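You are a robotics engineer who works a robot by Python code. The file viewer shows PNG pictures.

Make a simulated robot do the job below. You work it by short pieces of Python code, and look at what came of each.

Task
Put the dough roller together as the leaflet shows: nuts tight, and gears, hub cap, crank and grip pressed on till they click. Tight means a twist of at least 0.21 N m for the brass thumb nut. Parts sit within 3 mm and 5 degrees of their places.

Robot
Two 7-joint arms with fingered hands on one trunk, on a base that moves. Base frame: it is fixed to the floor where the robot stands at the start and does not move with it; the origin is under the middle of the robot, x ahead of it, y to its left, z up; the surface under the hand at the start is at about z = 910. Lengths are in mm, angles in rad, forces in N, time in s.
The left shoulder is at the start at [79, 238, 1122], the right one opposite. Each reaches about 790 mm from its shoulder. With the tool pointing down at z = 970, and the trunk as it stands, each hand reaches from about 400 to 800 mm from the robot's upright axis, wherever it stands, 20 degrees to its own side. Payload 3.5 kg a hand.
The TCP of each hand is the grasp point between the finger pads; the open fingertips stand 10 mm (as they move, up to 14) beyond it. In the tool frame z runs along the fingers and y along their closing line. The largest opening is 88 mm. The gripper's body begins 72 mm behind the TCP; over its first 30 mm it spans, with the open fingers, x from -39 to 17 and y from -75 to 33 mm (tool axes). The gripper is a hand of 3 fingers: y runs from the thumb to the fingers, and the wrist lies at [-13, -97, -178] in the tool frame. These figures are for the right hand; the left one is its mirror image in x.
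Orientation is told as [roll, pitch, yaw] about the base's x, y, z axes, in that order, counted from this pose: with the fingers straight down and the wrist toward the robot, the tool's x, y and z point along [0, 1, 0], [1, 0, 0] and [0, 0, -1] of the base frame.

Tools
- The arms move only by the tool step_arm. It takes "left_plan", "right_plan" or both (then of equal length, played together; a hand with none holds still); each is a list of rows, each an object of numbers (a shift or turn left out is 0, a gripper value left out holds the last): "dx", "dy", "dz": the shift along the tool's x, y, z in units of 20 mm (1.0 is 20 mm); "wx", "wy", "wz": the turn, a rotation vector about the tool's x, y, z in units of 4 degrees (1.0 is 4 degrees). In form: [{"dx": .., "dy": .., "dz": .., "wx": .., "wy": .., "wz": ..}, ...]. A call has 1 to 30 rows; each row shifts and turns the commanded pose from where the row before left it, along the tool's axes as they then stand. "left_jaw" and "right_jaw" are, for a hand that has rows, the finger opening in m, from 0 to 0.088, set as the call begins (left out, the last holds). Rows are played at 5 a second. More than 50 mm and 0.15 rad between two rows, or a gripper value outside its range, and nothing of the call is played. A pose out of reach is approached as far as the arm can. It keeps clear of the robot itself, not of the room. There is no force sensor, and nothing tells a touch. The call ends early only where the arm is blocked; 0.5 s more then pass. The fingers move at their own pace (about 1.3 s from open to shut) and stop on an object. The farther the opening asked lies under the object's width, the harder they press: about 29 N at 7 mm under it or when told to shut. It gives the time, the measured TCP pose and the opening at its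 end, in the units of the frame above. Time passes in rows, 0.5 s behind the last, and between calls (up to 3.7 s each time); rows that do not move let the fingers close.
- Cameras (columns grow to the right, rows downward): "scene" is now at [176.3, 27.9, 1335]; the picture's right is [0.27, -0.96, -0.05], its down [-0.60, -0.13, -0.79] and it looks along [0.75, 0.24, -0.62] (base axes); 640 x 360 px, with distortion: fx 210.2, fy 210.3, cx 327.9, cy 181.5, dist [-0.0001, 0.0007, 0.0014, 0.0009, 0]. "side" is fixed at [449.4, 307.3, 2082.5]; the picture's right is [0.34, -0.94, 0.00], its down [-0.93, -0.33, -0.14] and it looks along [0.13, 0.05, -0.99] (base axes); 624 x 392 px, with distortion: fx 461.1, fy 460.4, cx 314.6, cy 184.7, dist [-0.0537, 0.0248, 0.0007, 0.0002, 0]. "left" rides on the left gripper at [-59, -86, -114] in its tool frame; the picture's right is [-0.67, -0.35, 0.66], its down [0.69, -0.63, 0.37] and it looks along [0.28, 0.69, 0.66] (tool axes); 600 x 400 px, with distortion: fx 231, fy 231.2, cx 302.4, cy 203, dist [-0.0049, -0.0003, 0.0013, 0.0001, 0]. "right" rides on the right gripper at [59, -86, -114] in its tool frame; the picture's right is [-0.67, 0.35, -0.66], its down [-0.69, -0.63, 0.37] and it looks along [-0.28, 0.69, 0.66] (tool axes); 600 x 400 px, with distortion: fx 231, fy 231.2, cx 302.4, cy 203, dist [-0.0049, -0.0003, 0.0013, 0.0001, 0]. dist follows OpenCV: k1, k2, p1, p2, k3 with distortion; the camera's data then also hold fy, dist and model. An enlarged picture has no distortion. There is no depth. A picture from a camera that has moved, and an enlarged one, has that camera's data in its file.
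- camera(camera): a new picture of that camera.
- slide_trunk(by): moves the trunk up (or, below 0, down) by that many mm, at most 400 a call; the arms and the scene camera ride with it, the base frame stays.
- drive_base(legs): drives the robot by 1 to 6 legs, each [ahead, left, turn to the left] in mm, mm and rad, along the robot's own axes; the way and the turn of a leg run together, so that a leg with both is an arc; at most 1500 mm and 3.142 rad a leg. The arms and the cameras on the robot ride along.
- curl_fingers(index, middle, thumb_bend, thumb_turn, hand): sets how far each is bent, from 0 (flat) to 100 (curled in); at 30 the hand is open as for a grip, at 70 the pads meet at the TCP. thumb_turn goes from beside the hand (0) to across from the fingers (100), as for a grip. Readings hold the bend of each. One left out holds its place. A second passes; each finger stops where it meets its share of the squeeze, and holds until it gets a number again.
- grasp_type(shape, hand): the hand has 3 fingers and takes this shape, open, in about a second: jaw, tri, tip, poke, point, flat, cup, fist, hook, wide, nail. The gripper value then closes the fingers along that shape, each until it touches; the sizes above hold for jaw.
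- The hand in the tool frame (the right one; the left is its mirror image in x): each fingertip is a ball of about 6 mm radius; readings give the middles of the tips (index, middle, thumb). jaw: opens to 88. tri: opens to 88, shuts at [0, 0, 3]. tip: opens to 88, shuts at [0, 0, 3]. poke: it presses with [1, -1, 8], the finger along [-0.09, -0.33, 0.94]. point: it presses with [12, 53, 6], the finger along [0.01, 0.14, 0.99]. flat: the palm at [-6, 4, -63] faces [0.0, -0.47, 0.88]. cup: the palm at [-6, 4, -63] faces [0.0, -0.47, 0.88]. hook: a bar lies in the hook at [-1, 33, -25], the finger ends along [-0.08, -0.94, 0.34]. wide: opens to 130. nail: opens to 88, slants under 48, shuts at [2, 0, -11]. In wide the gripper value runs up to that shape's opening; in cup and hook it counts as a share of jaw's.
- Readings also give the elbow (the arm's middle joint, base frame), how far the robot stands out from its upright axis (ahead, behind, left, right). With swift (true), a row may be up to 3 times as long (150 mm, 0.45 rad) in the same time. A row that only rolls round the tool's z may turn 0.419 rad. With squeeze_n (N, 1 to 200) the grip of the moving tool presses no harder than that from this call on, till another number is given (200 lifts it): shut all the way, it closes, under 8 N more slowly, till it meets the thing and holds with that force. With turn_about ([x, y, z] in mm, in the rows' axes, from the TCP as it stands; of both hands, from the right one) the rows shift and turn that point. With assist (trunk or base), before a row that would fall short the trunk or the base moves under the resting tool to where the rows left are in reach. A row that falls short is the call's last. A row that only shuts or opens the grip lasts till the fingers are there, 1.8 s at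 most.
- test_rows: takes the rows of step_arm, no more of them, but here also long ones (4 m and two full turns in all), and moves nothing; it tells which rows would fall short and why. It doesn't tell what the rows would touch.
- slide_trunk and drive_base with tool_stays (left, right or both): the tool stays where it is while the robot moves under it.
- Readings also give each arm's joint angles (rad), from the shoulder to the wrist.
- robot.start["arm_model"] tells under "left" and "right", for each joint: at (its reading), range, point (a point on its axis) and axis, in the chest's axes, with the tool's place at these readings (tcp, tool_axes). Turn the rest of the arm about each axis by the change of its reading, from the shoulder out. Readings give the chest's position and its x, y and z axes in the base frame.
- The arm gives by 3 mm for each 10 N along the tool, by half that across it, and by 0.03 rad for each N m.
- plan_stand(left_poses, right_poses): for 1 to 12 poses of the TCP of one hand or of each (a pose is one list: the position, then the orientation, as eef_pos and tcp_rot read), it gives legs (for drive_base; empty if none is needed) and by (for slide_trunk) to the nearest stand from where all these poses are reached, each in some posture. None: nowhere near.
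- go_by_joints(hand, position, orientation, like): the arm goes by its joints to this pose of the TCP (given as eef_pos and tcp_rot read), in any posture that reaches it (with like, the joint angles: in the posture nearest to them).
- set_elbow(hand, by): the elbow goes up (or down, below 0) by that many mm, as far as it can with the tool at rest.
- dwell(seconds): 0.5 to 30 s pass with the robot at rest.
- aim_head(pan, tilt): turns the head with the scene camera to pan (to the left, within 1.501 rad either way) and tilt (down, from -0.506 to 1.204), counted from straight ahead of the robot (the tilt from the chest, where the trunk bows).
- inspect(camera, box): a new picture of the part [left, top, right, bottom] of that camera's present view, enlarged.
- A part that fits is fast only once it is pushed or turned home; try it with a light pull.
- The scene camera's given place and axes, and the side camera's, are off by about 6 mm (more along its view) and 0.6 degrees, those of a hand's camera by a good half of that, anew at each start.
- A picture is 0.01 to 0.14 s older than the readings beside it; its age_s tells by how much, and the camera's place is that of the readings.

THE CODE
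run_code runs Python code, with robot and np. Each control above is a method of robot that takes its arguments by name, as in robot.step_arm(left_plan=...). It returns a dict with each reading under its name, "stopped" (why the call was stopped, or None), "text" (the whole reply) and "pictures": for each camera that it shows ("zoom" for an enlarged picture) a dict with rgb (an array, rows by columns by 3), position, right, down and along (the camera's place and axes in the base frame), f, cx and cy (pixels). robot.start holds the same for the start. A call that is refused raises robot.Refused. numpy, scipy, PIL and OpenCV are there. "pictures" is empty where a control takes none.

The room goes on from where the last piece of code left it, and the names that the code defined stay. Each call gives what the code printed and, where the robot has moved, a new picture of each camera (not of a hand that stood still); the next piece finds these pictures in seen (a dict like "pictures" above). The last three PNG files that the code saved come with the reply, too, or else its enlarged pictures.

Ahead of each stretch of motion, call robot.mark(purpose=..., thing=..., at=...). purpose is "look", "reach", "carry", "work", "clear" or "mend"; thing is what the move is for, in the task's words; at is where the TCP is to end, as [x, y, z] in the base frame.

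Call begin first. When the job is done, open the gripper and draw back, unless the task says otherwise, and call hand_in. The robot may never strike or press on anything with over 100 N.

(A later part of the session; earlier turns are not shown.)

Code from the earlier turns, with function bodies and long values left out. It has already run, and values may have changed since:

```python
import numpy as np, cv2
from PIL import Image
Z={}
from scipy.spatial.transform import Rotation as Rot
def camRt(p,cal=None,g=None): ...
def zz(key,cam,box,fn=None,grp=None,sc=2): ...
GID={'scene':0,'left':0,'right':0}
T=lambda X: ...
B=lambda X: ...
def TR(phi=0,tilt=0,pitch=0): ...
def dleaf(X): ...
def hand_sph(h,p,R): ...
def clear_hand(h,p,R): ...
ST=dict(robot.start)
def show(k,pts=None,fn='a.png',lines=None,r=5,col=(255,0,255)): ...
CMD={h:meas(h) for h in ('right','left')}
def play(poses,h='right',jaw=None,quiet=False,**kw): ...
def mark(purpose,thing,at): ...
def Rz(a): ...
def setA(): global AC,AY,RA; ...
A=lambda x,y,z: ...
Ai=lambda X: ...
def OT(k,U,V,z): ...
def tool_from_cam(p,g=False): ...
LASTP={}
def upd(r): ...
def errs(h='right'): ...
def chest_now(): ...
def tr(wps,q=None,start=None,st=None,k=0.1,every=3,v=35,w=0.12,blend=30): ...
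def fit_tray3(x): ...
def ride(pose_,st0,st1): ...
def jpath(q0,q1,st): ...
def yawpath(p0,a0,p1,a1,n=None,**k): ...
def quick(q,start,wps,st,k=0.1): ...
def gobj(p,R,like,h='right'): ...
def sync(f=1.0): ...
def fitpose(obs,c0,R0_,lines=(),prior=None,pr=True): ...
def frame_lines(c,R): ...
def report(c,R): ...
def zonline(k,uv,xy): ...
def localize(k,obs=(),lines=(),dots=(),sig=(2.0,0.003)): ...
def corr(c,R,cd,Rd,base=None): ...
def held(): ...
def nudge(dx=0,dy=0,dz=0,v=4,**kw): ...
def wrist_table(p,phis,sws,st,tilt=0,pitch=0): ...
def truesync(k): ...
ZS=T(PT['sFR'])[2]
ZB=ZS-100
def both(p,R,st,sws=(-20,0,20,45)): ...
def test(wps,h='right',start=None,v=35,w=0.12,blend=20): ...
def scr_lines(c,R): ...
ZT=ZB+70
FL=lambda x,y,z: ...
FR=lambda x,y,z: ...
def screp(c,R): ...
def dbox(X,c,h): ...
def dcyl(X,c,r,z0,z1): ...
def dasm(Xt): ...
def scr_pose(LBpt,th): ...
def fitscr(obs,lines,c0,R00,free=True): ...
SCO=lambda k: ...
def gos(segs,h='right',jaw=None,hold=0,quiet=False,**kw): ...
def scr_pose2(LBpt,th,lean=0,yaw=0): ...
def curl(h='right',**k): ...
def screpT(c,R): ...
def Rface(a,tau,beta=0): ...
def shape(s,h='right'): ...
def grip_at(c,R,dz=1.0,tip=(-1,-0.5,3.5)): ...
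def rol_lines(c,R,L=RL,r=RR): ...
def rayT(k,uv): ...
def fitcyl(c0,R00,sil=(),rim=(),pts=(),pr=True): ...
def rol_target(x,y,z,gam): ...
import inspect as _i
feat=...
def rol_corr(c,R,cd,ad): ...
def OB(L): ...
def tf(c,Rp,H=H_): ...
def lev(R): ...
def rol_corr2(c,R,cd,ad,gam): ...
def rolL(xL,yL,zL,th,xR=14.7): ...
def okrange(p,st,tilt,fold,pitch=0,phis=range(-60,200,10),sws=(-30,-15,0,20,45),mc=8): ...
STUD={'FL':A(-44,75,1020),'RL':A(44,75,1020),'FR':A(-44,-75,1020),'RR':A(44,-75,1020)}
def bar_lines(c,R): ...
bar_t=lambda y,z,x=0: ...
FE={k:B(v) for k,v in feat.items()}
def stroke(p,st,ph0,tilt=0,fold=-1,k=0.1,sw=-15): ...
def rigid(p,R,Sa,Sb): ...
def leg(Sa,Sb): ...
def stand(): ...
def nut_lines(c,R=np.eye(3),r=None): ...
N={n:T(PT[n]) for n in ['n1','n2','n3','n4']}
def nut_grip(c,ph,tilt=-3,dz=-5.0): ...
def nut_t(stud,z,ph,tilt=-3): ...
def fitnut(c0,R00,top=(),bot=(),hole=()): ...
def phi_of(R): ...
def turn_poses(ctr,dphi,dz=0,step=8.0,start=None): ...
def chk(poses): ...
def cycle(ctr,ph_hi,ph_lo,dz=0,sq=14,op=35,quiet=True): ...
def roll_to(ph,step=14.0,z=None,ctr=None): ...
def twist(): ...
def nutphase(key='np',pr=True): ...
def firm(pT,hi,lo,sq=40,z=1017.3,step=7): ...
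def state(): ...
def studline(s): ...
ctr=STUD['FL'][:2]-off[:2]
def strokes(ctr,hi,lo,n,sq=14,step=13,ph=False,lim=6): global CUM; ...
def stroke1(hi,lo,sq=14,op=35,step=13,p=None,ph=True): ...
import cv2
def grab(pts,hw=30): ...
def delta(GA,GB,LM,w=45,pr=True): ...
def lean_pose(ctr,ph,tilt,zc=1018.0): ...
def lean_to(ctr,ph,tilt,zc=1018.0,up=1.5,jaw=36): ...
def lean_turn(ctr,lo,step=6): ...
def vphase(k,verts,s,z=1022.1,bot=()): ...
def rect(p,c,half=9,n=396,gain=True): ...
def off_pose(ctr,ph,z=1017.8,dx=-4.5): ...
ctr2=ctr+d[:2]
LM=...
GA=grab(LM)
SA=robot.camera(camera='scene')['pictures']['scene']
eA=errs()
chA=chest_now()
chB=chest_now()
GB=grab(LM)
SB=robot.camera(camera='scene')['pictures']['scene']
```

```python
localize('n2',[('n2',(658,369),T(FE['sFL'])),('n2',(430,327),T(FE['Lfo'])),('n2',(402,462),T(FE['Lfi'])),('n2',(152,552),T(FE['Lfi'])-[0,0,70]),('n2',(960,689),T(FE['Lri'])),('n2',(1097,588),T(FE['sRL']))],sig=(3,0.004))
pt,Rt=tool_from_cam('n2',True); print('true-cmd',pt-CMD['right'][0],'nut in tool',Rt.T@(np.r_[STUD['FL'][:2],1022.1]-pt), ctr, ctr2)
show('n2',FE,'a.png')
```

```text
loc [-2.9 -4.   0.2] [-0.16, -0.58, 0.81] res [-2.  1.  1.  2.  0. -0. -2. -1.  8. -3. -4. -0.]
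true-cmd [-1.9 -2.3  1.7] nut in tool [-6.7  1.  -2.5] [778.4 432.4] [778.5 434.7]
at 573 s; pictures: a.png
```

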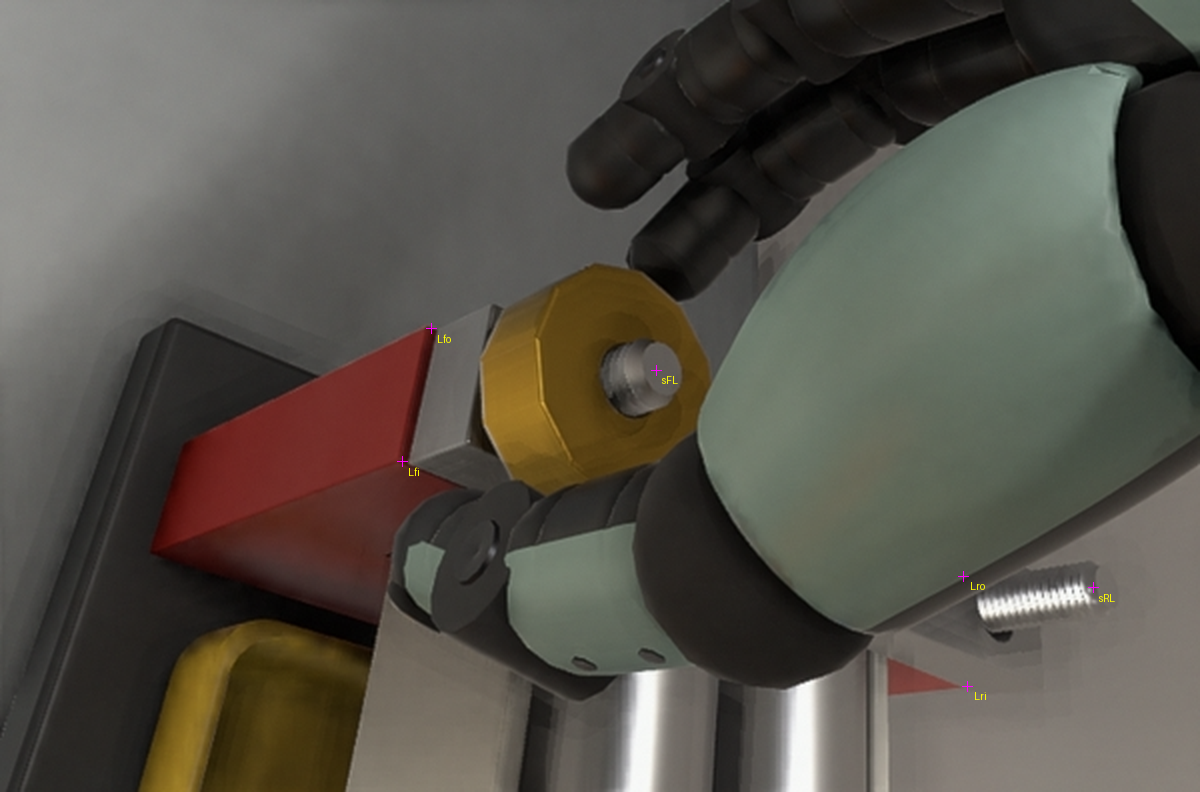

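```python
ks=[(k,round(p['f']),round(p['cx']),round(p['cy'])) for k,p in Z.items() if p['cam']=='side']; print(ks[-40:]); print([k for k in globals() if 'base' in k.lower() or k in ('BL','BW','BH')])
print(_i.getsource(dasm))
print(Ai(OT('s',107,462,ZB)),Ai(OT('s',1098,316,ZB)),Ai(OT('s',1060,422,ZB)),Ai(OT('s',932,336,1019.6)),Ai(OT('s',162,373,ZT)),Ai(OT('s',152,337,ZB)))
```

```text
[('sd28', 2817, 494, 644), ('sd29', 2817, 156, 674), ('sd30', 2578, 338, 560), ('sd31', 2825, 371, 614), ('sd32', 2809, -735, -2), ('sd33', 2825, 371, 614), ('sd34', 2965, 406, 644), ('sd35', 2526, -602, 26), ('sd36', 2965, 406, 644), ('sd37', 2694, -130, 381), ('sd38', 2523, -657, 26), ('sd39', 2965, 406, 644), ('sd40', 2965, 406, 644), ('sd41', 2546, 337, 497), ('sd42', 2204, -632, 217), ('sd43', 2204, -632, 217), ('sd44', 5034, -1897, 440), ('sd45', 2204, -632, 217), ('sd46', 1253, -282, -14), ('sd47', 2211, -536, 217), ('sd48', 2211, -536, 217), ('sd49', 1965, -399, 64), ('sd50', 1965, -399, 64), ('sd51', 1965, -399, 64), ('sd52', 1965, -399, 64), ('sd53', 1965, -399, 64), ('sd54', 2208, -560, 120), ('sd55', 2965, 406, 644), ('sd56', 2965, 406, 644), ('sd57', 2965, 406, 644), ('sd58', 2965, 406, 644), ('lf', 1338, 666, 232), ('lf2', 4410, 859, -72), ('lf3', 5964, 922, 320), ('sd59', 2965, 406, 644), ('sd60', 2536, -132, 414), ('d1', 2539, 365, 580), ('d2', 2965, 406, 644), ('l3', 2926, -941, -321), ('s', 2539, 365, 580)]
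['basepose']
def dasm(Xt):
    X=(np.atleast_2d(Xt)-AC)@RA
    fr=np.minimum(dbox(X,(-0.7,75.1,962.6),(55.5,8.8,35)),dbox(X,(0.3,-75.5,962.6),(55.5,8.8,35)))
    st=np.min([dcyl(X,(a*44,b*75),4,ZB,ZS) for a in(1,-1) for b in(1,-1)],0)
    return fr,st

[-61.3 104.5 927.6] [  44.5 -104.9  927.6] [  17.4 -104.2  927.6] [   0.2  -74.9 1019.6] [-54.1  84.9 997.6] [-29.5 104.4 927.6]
at 573 s; pictures: none, as the robot has not moved
```

```python
a=Z['d1']['rgb']; b=Z['s']['rgb']
ga=cv2.cvtColor(a,cv2.COLOR_RGB2GRAY); gb=cv2.cvtColor(b,cv2.COLOR_RGB2GRAY)
Image.fromarray(np.dstack([ga,gb,gb])).resize((1248,776),Image.LANCZOS).save('a.png')
show('d1',FE,'b.png')
```

```text
at 573 s; pictures: a.png, b.png
```

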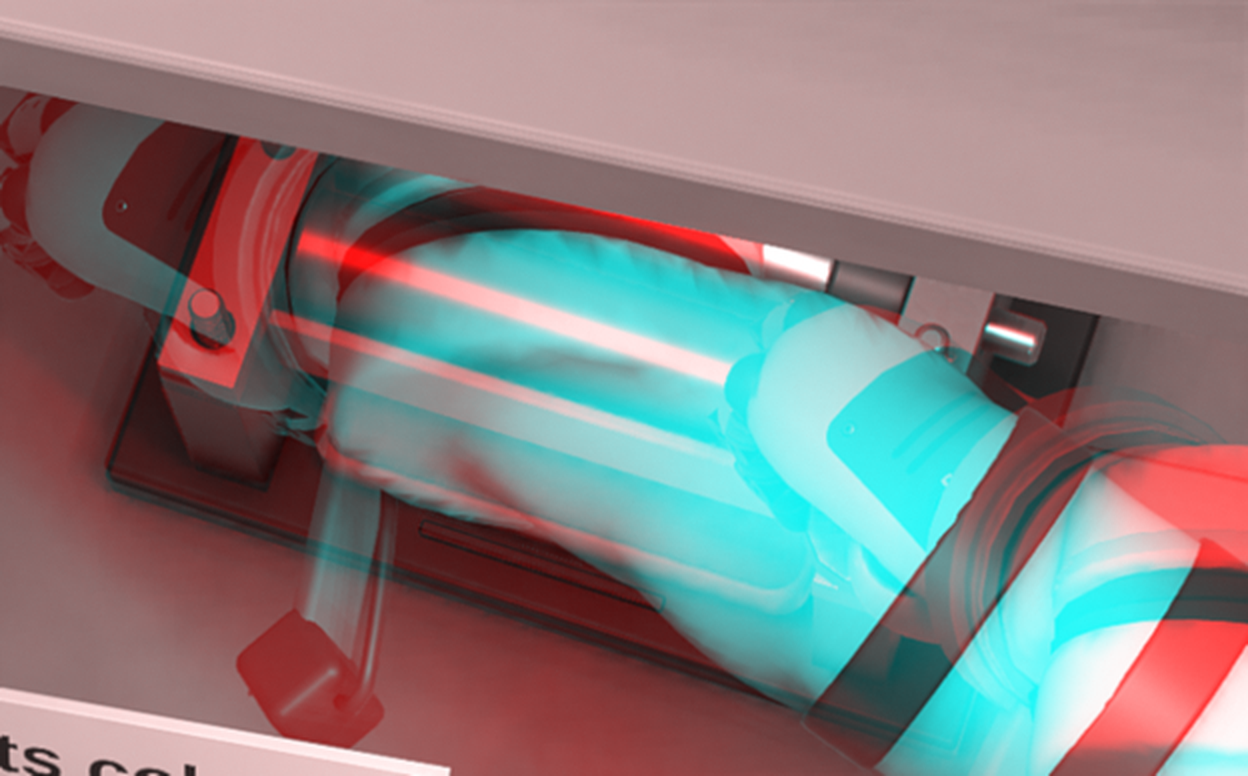

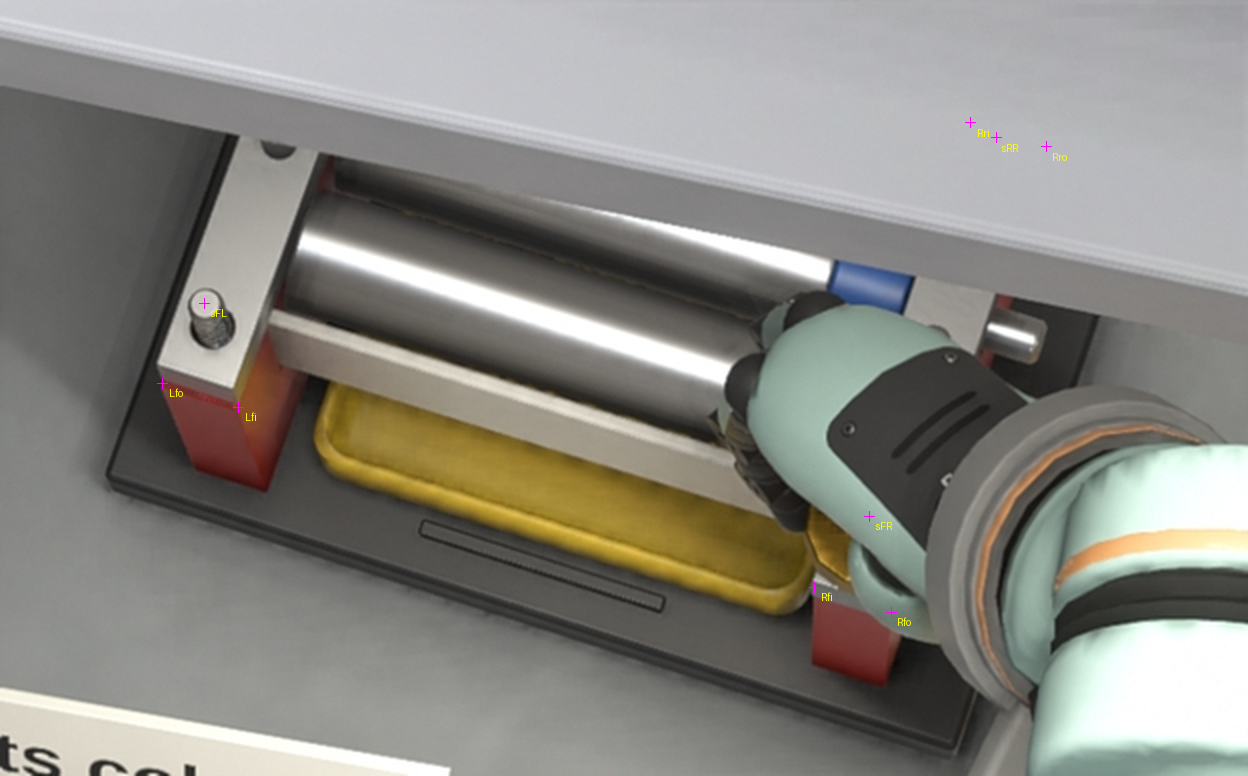

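```python
def match(ka,kb,u,v,w=14,s=14):
    ga=cv2.cvtColor(Z[ka]['rgb'],cv2.COLOR_RGB2GRAY).astype(np.float32); gb=cv2.cvtColor(Z[kb]['rgb'],cv2.COLOR_RGB2GRAY).astype(np.float32); x,y=int(u/2),int(v/2)
    m=cv2.matchTemplate(gb[y-w-s:y+w+s+1,x-w-s:x+w+s+1],ga[y-w:y+w+1,x-w:x+w+1],cv2.TM_CCOEFF_NORMED); j,i=np.unravel_index(m.argmax(),m.shape)
    sx=(m[j,i-1]-m[j,i+1])/(2*(m[j,i-1]-2*m[j,i]+m[j,i+1])); sy=(m[j-1,i]-m[j+1,i])/(2*(m[j-1,i]-2*m[j,i]+m[j+1,i]))
    return np.array([u+2*(i+sx-s),v+2*(j+sy-s)]),m.max()
prs=[]
for u,v,z in [(115,475,ZB),(255,480,ZB),(1030,338,991),(850,262,1000),(1090,325,ZB)]:
    uv,sc_=match('d1','s',u,v); X0=OT('d1',u,v,z); X1=OT('s',*uv,z); print((u,v),uv.round(1),round(float(sc_),2),(X1-X0).round(2).tolist()); prs.append((X0,X1))
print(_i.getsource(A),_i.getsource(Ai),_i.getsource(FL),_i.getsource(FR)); print(type(feat),list(feat)[:20],AC,AY)
```

```text
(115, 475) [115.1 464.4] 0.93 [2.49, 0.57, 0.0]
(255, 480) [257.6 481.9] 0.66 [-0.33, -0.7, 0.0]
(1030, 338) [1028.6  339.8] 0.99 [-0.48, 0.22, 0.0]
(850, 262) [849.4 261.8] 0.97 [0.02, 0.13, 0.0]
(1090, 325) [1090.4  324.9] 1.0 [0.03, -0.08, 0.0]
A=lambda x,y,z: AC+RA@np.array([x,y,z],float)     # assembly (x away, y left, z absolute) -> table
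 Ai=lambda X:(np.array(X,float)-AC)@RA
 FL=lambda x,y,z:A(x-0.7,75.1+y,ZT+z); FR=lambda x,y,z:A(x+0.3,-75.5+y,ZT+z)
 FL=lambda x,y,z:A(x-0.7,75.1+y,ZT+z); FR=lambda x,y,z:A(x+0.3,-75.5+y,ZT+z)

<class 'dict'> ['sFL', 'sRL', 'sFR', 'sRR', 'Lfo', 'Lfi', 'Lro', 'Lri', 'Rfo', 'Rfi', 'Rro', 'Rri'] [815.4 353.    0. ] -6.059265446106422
at 573 s; pictures: none, as the robot has not moved
```

```python
def moveasm(dyaw,piv,sh=(0,0)):
    global AC,AY,RA
    D=Rz(dyaw); piv=np.r_[piv[:2],0.]; m=lambda X: piv+D@(np.array(X,float)-piv)+np.r_[sh,0]
    for s in STUD: STUD[s]=m(STUD[s])
    same=all(np.allclose(FE[k],B(feat[k])) for k in FE if k in feat)
    for k in FE: FE[k]=B(m(T(FE[k])))
    for k in feat: feat[k]=T(FE[k]) if same else FE[k]
    AC=m(AC); AY+=dyaw; RA=D@RA; print(same,AC,AY,STUD)
print(feat['sFL'],FE['sFL'], feat is FE)
moveasm(-0.68,A(55,-105,0))
localize('n2',[('n2',(658,369),T(FE['sFL'])),('n2',(430,327),T(FE['Lfo'])),('n2',(402,462),T(FE['Lfi'])),('n2',(152,552),T(FE['Lfi'])-[0,0,70]),('n2',(960,689),T(FE['Lri'])),('n2',(1097,588),T(FE['sRL']))])
pt,Rt=tool_from_cam('n2',True); print('true-cmd',pt-CMD['right'][0],'nut in tool',Rt.T@(np.r_[STUD['FL'][:2],1022.1]-pt))
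show('s',FE,'a.png')
```

```text
[ 779.5  432.2 1027.6] [ 718.3  527.8 1027.6] False
True [816.7 353.5   0. ] -6.739265446106422 {'FL': array([ 781.8,  433.2, 1020. ]), 'RL': array([ 869.2,  422.8, 1020. ]), 'FR': array([ 764.2,  284.2, 1020. ]), 'RR': array([ 851.6,  273.9, 1020. ])}
loc [-1.  -2.4  0.5] [-0.11, -0.48, 0.25] res [-3.  1.  1.  1.  0. -1. -2. -0.  8. -2. -4.  0.]
true-cmd [ 0.3 -1.4  1.9] nut in tool [-6.7  1.2 -2.3]
at 573 s; pictures: a.png
```

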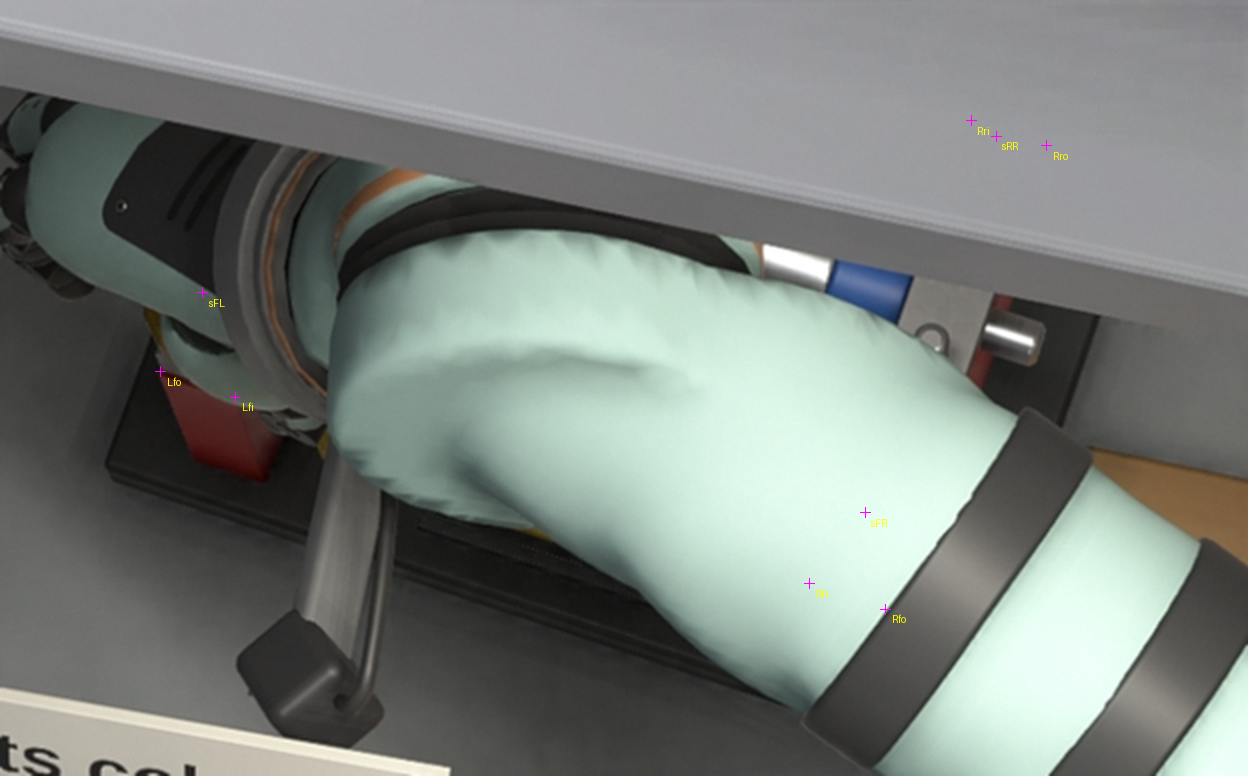

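```python
ctr=np.array([780.9,434.0])
firm(ctr,116,101,z=1018.0)
curl(thumb_turn=92); print(errs()); nutphase()
```

```text
18.7 [[7.4, 14.4, 3.7], [-10.3, 15.8, 2.4], [0.8, -16.7, 2.2]] -0.5 yaw err -0.62 -0.57
   nut: world phase 23.4 tool phase 28.0 in tool [-2.8  2.5 -3.5] med res 1.4
16.9 [[12.5, 9.6, 1.8], [-8.4, 18.3, 3.9], [-0.7, -15.0, 0.5]] 9.3 yaw err -0.36 -0.35
   nut: world phase 23.9 tool phase 13.2 in tool [-2.7  4.  -3.1] med res 2.8
579.2 [72.0, 65.0, 73.0, 92.0] [[5.8, 5.0, 0.2], [-7.9, 12.7, 2.1], [14.9, 13.4, -13.0]] 2.9 None
(array([-2.6,  3.2,  0.2]), array([ 0.2, -0. , -0.2]))
   nut: world phase 25.7 tool phase 14.9 in tool [-20.9  13.6  23.2] med res 6.6
at 579 s; pictures: scene, right, side, 1166_zoom.png, 1169_zoom.png, 1172_zoom.png
```

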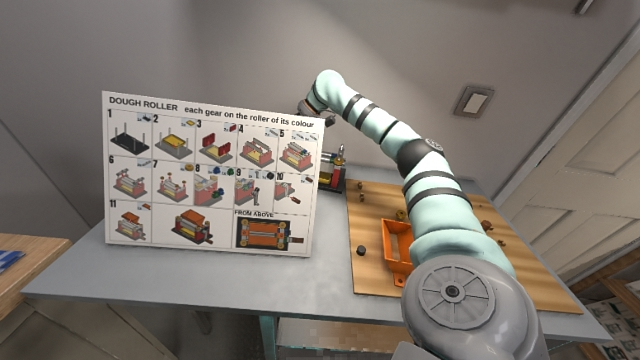

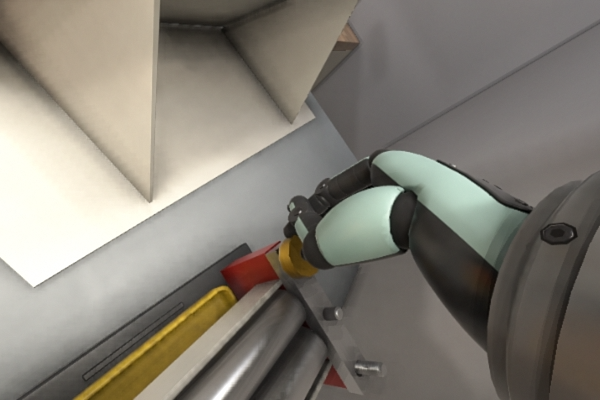

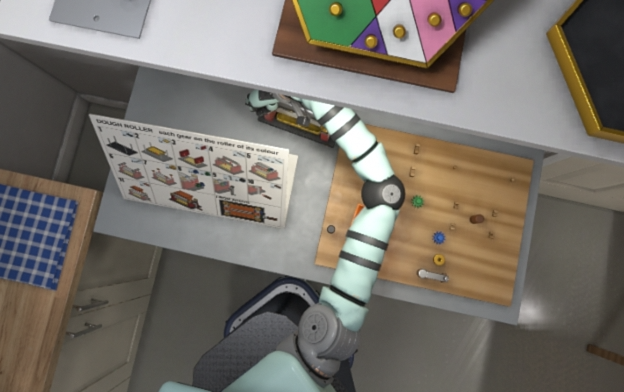

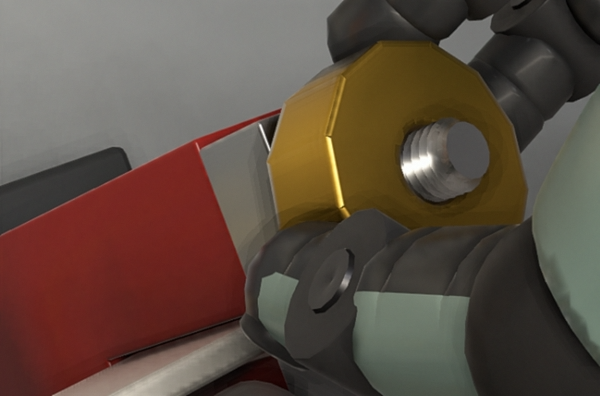

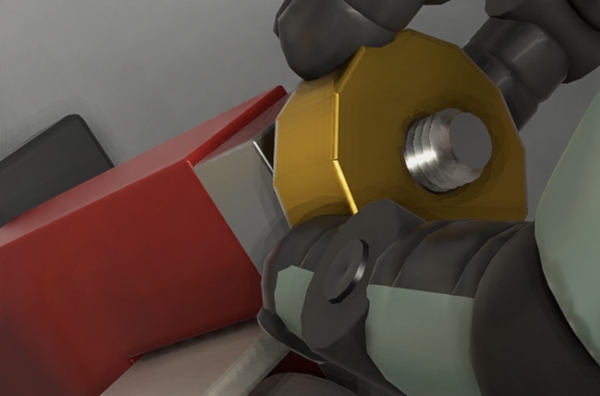

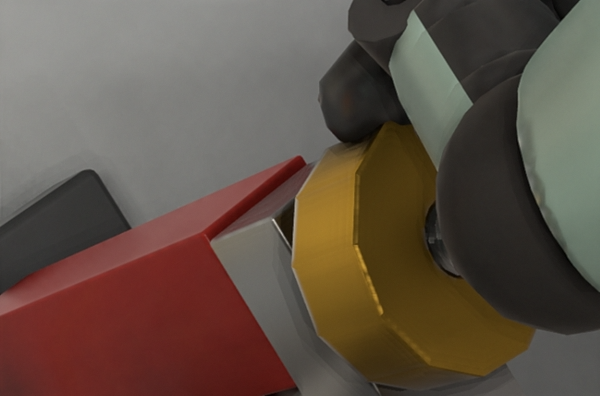

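```python
p,R=CMD['right']; p2=p+R[:,1]*1+[0,0,20]
mark('mend','brass nut (front left)',p2)
play([(p+R[:,1]*5+[0,0,4],R),(p+R[:,1]*5+[0,0,13],R),(p2,R)],squeeze_n=5,quiet=True)
play([CMD['right']]*4,jaw=38)
print(ST['right_fingertips'],ST['right_bend'])
zz('h','right',[170,190,420,400]); show('h',FE,'a.png')
zz('g2','right',[235,215,310,265]); show('g2',FE,'b.png')
Z['s0']=Z['s']; zz('s','side',[250,80,360,150]); show('s',FE,'c.png')
```

```text
t=582.0 right cmd [ 780.7  435.  1038. ] err [1.7 0.3 0.5] [0.24, -0.17, -0.51] eeferr [ 0.2 -1.6  0.1] w 36.6 elb [ 620.  138. 1137.] q [1.17, 1.38, -0.62, 1.18, 2.44, -1.69, -0.28] 
[[4.5, 25.2, 4.2], [-9.6, 25.1, 2.9], [-0.1, -26.9, 2.9]] [53.0, 53.0, 54.0, 100.0]
at 582 s; pictures: scene, right, side, a.png, b.png, c.png
```

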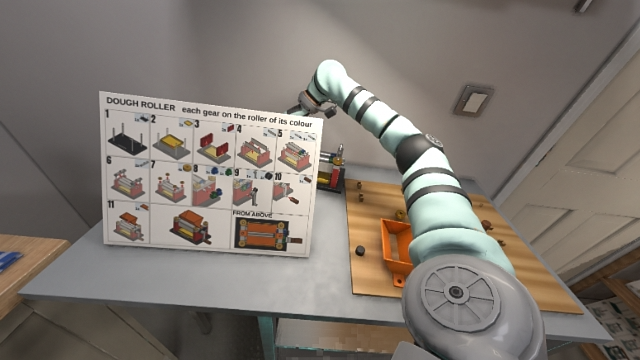

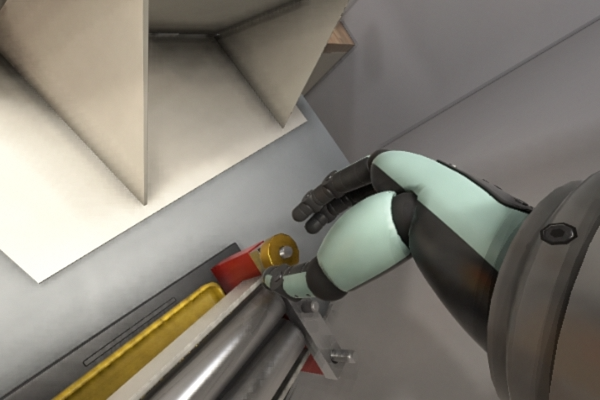

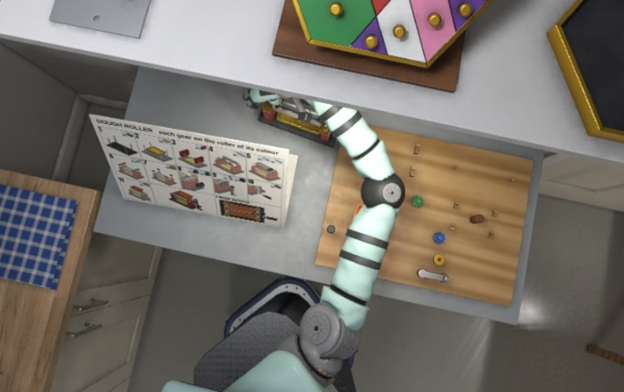

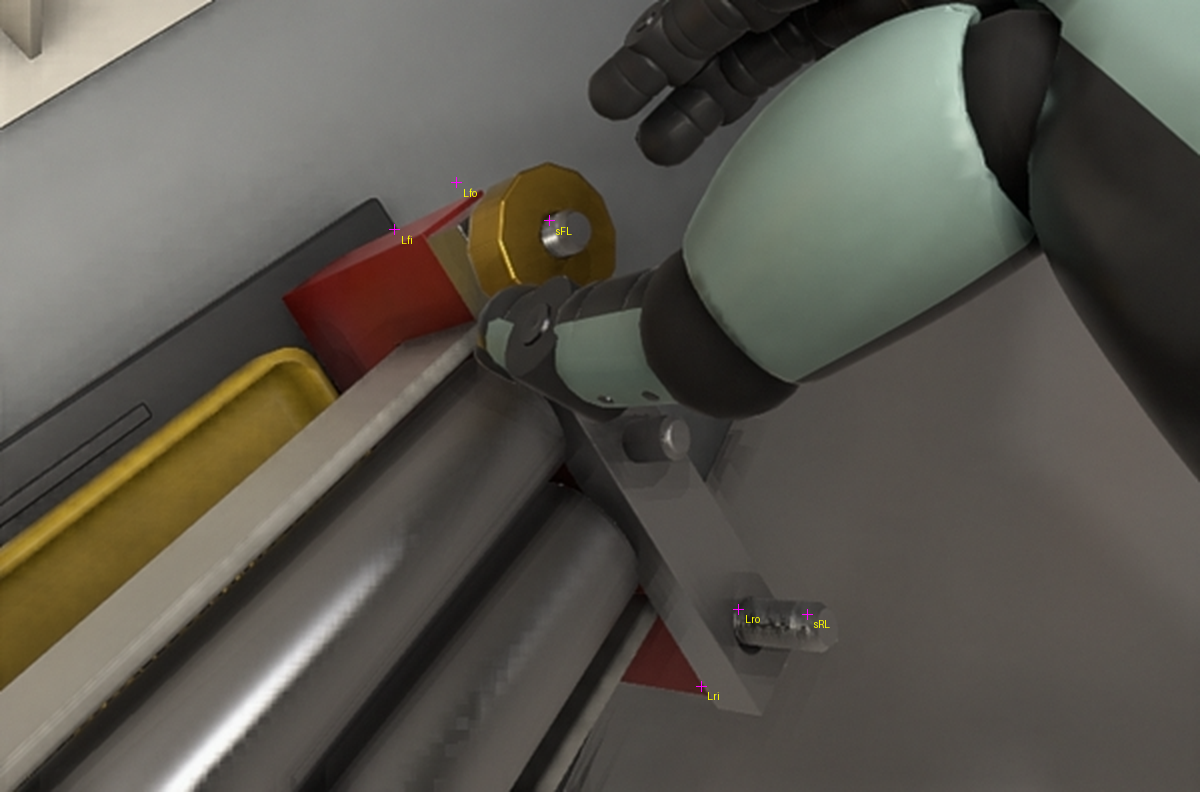

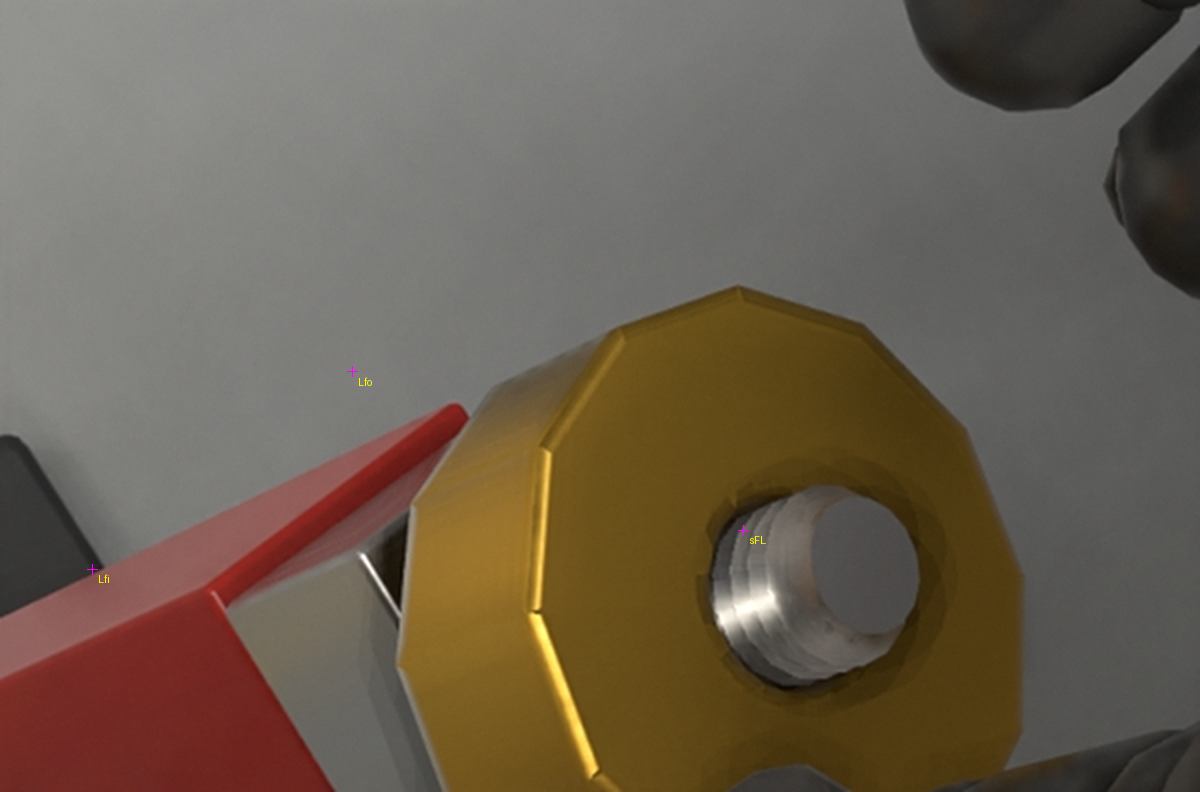

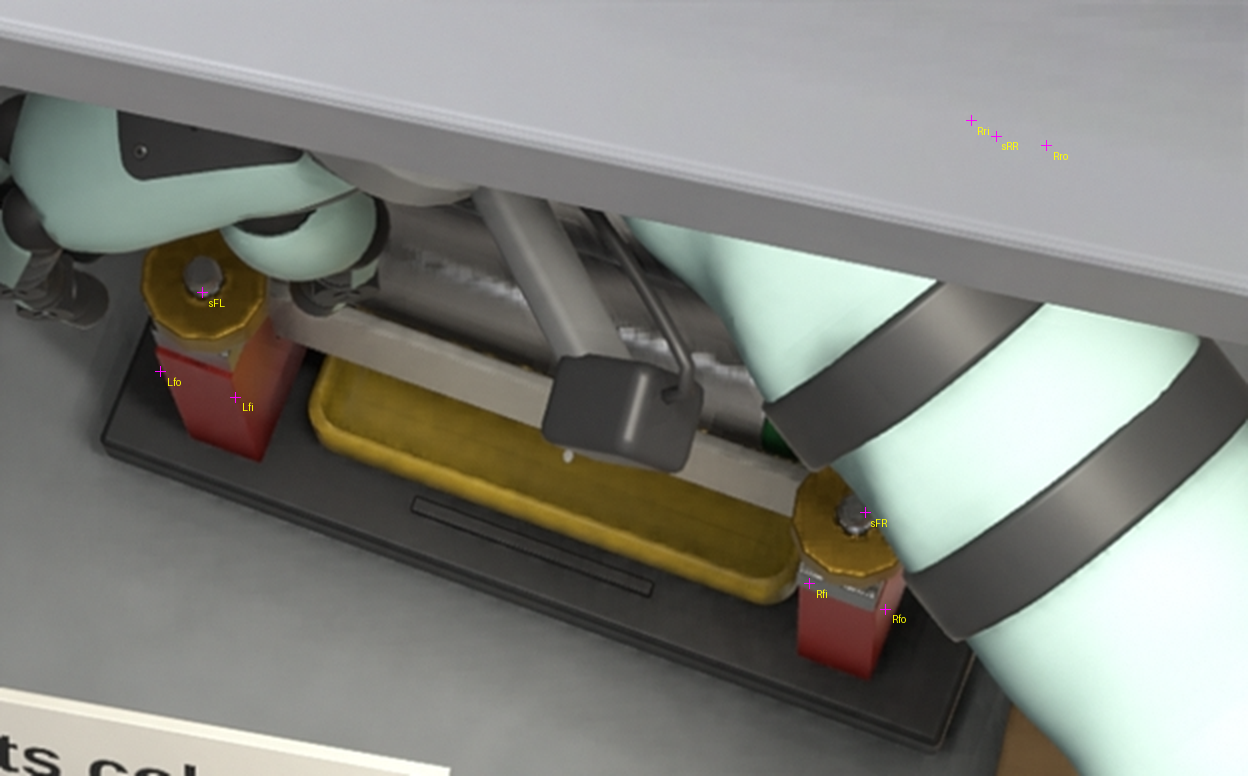

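```python
pairs=[((204,303),(204,274),ZS),((266,490),(261,461),ZB),((813,664),(798,655),ZB),((886,684),(871,678),ZB),((109,474),(103,440),ZB),((663,598),(654,583),ZB),((419,533),(412,510),ZB)]
X0=np.array([OT('d1',*a,z) for a,b,z in pairs])[:,:2]; X1=np.array([OT('s',*b,z) for a,b,z in pairs])[:,:2]
def rig2(X0,X1):
    c0,c1=X0.mean(0),X1.mean(0); a,b=X0-c0,X1-c1; th=np.degrees(np.arctan2((a[:,0]*b[:,1]-a[:,1]*b[:,0]).sum(),(a*b).sum())); D=Rz(th)[:2,:2]
    print('yaw',round(th,2),'res',((a@D.T)-b).round(1).tolist()); return th,c0,c1
th,c0_,c1_=rig2(X0,X1)
ACo=np.array([815.4,353.0]); ACn=c1_+Rz(th)[:2,:2]@(ACo-c0_); AYn=-6.059+th
moveasm(AYn-AY,AC,ACn-AC[:2])
localize('g2',[('g2',(866,565),T(FE['sFL'])),('g2',(457,403),T(FE['Lfo'])),('g2',(210,590),T(FE['Lfi'])),('h',(284,298),T(FE['Lfi'])-[0,0,70]),('h',(704,694),T(FE['Lri'])),('h',(828,630),T(FE['sRL']))])
pt,Rt=tool_from_cam('g2',True); print('true-cmd',pt-CMD['right'][0])
vphase('g2',[(739,288),(617,335),(545,448),(537,611),(595,774),(863,325),(966,431),(1022,577),(1022,732)],'FL',bot=[(492,388),(413,507),(399,663)])
show('s',FE,'c.png')
```

```text
yaw -2.15 res [[0.4, 0.8], [-0.2, 0.1], [0.0, -0.5], [0.1, -0.3], [0.1, -0.4], [-0.3, 0.2], [-0.1, 0.1]]
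True [819. 354.   0.] -8.20726636734253 {'FL': array([ 786.2,  434.5, 1020. ]), 'RL': array([ 873.3,  421.9, 1020. ]), 'FR': array([ 764.8,  286. , 1020. ]), 'RR': array([ 851.9,  273.5, 1020. ])}
loc [-1.4 -2.  -1.4] [0.12, -0.48, 0.03] res [-4.  1.  5. -1. -0.  0. -6. -0. 10.  4. -5. -3.]
true-cmd [ 1.2 -1.5 -0.3]
g2 phase 22.8 c [ 0.  -0.1  0.7] rms 2.4
at 582 s; pictures: c.png
```

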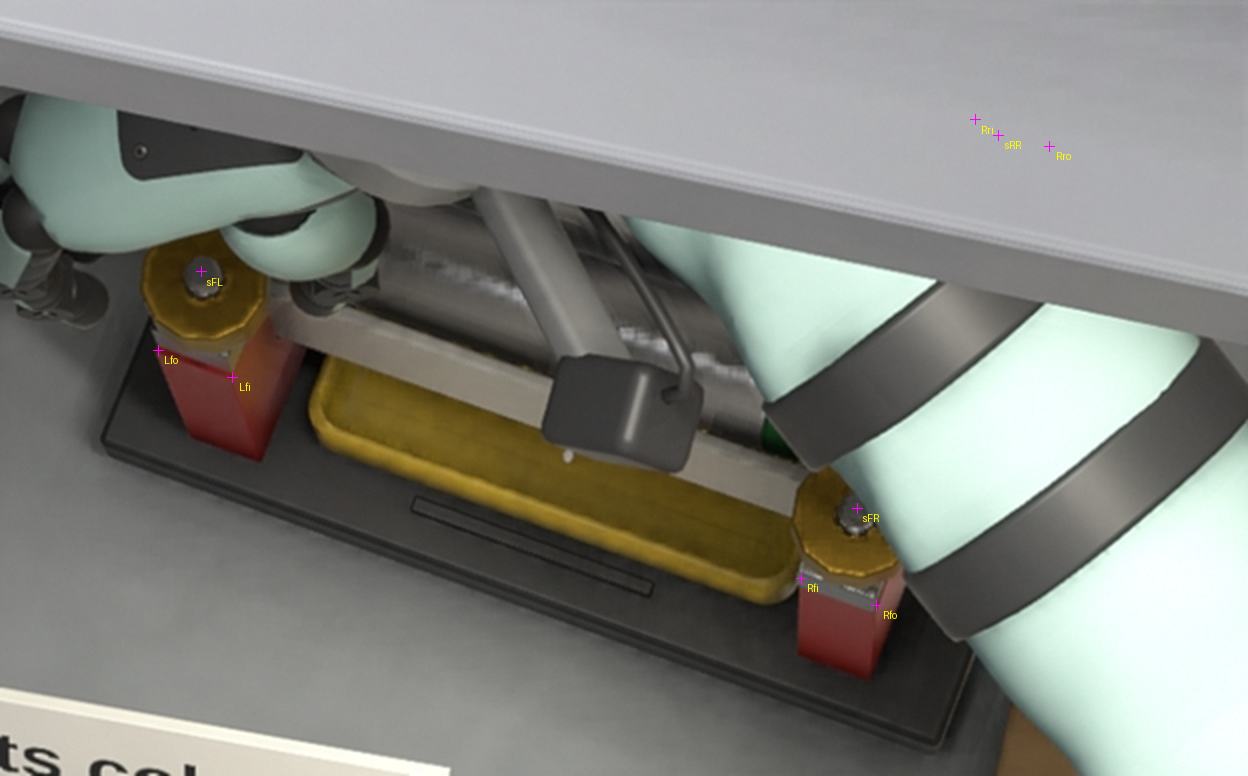

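```python
pn,Rn=nut_grip(N['n3'],120)
wps=[(np.array([783,400,1056.]),TR(104,-1)),(np.array([735,240,1056.]),TR(110,-2)),(pn+[0,0,32],Rn)]
test(wps+[(pn,Rn)]); tr(wps+[(pn,Rn)],every=3,v=28)
for ph in range(-10,100,10): print(ph, round(clear_hand('right',np.r_[STUD['RL'][:2],1019],TR(ph,0))),end=' | ')
print(stroke(np.r_[STUD['RL'][:2],1019],None,40))
```

```text
14 rows: every row is in reach | hand clr 59
    k 0.0 e0.00 st0.52 c30 [-0.5, 1.1, 1.0, 1.7, 2.8, -2.3, -0.6]
    k 0.1 e0.00 st0.57 c39 [-0.5, 1.1, 0.9, 1.7, 2.7, -2.2, -0.7]
    k 0.3 e0.00 st0.49 c51 [-0.6, 1.1, 0.9, 1.7, 2.7, -2.2, -0.7]
   0 [ 781.  423. 1044.] [1.17, 1.38, -0.6, 1.17, 2.46, -1.74, -0.3] e 0.0 sw -16 elb [ 621.  134. 1139.] clr 60
   3 [ 768.  348. 1056.] [0.92, 1.6, -0.45, 1.31, 2.65, -1.75, -0.42] e 0.0 sw -9 elb [ 601.   68. 1157.] clr 70
   6 [ 745.  272. 1056.] [0.1, 1.74, 0.26, 1.41, 2.81, -1.75, -0.56] e 0.0 sw -2 elb [ 565.    6. 1172.] clr 88
   9 [ 718.  203. 1033.] [-0.21, 1.48, 0.76, 1.54, 2.77, -2.04, -0.44] e 0.0 sw -19 elb [ 539.  -36. 1109.] clr 109
   12 [688. 140. 994.] [-0.41, 1.29, 0.94, 1.63, 2.8, -2.19, -0.5] e 0.0 sw -23 elb [ 498.  -71. 1073.] clr 73
   15 [666.  92. 945.] [-0.53, 1.14, 0.97, 1.67, 2.78, -2.24, -0.66] e 0.0 sw -22 elb [ 459.  -93. 1049.] clr 49
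   16 [666.  92. 931.] [-0.52, 1.13, 0.94, 1.67, 2.74, -2.21, -0.7] e 0.0 sw -22 elb [ 457.  -92. 1043.] clr 43
   maxerr 0.0 maxstep 0.47 minclr 43
-10 9 | 0 9 | 10 8 | 20 7 | 30 6 | 40 6 | 50 7 | 60 8 | 70 9 | 80 4 | 90 -13 | 40clr..40clr
at 582 s; pictures: scene, side
```

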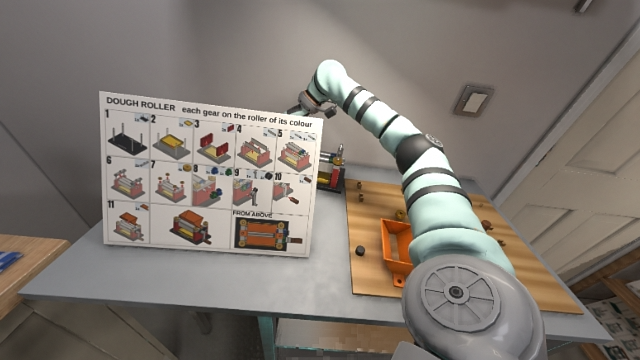

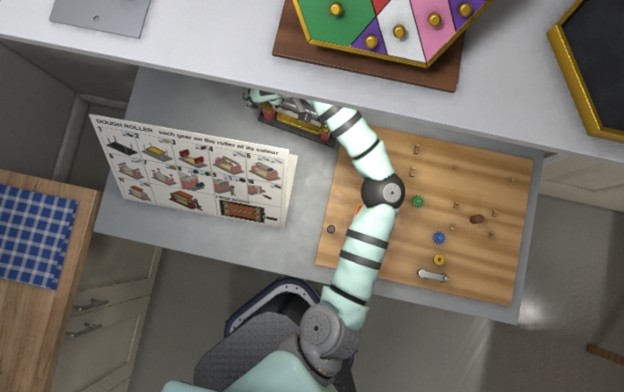

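```python
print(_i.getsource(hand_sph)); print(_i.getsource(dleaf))
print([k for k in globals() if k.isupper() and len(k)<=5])
X,r=hand_sph('right',np.zeros(3),np.eye(3)); print(np.c_[X,r].round(0).tolist())
for ph in (0,30,60,75):
    X,r=hand_sph('right',np.r_[STUD['RL'][:2],1019],TR(ph,0)); d=923-X[:,0]-r; print(ph,np.argsort(d)[:3],np.sort(d)[:3].round(1))
zz('k','right',[280,120,480,260]); pt,Rt=tool_from_cam('k',True)
X,r=hand_sph('right',pt,Rt); R_,t_=camRt(Z['k']); L=[]
for x,rr in zip(X,r):
    d=B(x)-t_; n=d/np.linalg.norm(d); e1=np.cross(n,[0,0,1.]); e1/=np.linalg.norm(e1); e2=np.cross(n,e1)
    if d@R_[:,2]>rr+5: L.append([B(x)+rr*(np.cos(a)*e1+np.sin(a)*e2) for a in np.linspace(0,2*np.pi,25)])
show('k',None,'a.png',lines=L)
```

```text
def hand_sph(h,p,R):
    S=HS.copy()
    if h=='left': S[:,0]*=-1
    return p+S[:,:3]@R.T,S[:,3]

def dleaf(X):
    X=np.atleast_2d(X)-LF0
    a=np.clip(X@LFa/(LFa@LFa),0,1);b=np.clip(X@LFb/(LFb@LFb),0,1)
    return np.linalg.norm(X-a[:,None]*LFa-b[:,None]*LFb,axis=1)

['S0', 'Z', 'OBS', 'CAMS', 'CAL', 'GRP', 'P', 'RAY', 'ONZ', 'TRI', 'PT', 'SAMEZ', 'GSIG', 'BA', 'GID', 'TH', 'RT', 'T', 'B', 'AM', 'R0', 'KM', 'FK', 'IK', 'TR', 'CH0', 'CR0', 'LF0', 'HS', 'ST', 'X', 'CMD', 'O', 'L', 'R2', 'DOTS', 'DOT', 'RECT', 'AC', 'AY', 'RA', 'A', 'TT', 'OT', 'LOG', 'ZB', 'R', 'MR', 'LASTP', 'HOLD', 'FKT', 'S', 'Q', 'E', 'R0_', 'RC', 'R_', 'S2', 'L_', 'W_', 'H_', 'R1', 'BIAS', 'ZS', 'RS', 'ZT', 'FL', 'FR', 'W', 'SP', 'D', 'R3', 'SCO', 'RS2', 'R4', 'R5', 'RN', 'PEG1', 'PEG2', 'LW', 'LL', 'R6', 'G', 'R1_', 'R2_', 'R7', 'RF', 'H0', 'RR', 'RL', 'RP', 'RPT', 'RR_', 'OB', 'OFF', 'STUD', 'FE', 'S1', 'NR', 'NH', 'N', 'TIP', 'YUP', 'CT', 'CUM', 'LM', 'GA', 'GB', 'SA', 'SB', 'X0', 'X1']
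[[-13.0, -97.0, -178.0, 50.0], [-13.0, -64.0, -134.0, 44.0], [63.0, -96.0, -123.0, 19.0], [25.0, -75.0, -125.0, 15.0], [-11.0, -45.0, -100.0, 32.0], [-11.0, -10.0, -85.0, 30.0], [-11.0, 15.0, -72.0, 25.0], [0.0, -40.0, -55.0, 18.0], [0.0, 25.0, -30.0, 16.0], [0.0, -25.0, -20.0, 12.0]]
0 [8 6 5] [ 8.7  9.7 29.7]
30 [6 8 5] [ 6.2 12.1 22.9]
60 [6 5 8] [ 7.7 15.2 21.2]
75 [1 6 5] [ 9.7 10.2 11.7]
at 582 s; pictures: a.png
```

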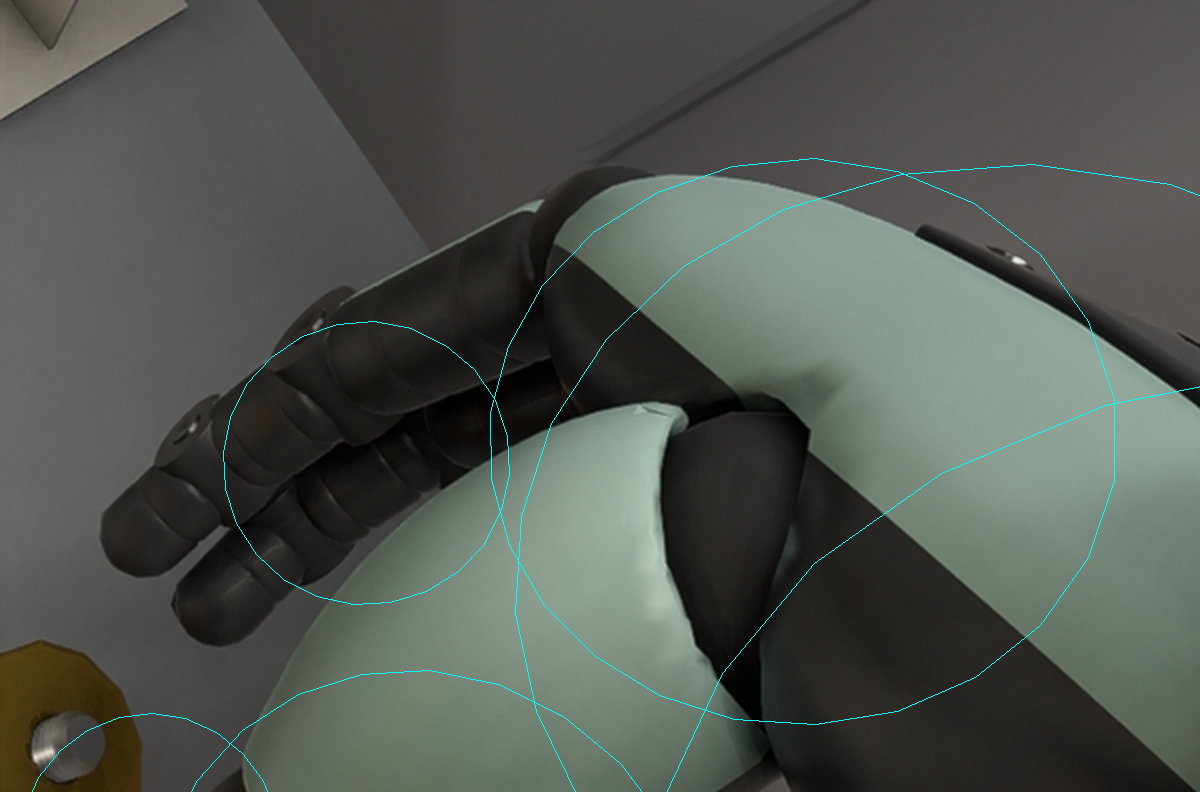

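```python
def ontool(k,uv,x):
    o,d=rayT(k,uv); pt,Rt=tool_from_cam(k,True); o=Rt.T@(o-pt); d=Rt.T@d; return (o+d*(x-o[0])/d[0]).round(1)
print('tip',ontool('k',(143,535),5))
for nm,uv,xs in [('DIP',(188,430),(11,13)),('PIP',(318,325),(11,13)),('PIP sil',(330,292),(8,11,13)),('prox sil',(450,243),(8,11,13)),('MCP sil',(560,185),(8,12,16))]: print(nm,[ontool('k',uv,x).tolist() for x in xs])
zz('w','right',[150,20,450,220]); show('w',None,'a.png',lines=[[B([923,v,910]) for v in (500,900)],[B([913,v,910]) for v in (500,900)]])
Z['s1']=Z['s']; zz('s2','side',[235,80,295,125]); show('s2',None,'b.png')
pt,Rt=tool_from_cam('k',True)
L=[[B(pt+Rt@np.array([x,y,z])) for x,y in [(-20,30),(-20,50),(15,50),(15,30)]] for z in (-35,)]+[[B(pt+Rt@np.array([x,40,-35.])) for x in (-20,15)]]
show('s2',None,'b.png',lines=L)
```

```text
tip [ 5.  24.4  3. ]
DIP [[11.0, 33.2, -7.2], [13.0, 28.0, -11.8]]
PIP [[11.0, 41.9, -26.4], [13.0, 36.3, -30.2]]
PIP sil [[8.0, 59.0, -19.9], [11.0, 50.1, -25.6], [13.0, 44.2, -29.3]]
prox sil [[8.0, 51.1, -41.9], [11.0, 42.6, -46.2], [13.0, 37.0, -49.1]]
MCP sil [[8.0, 48.8, -57.5], [12.0, 37.7, -62.0], [16.0, 26.7, -66.4]]
at 582 s; pictures: a.png, b.png
```

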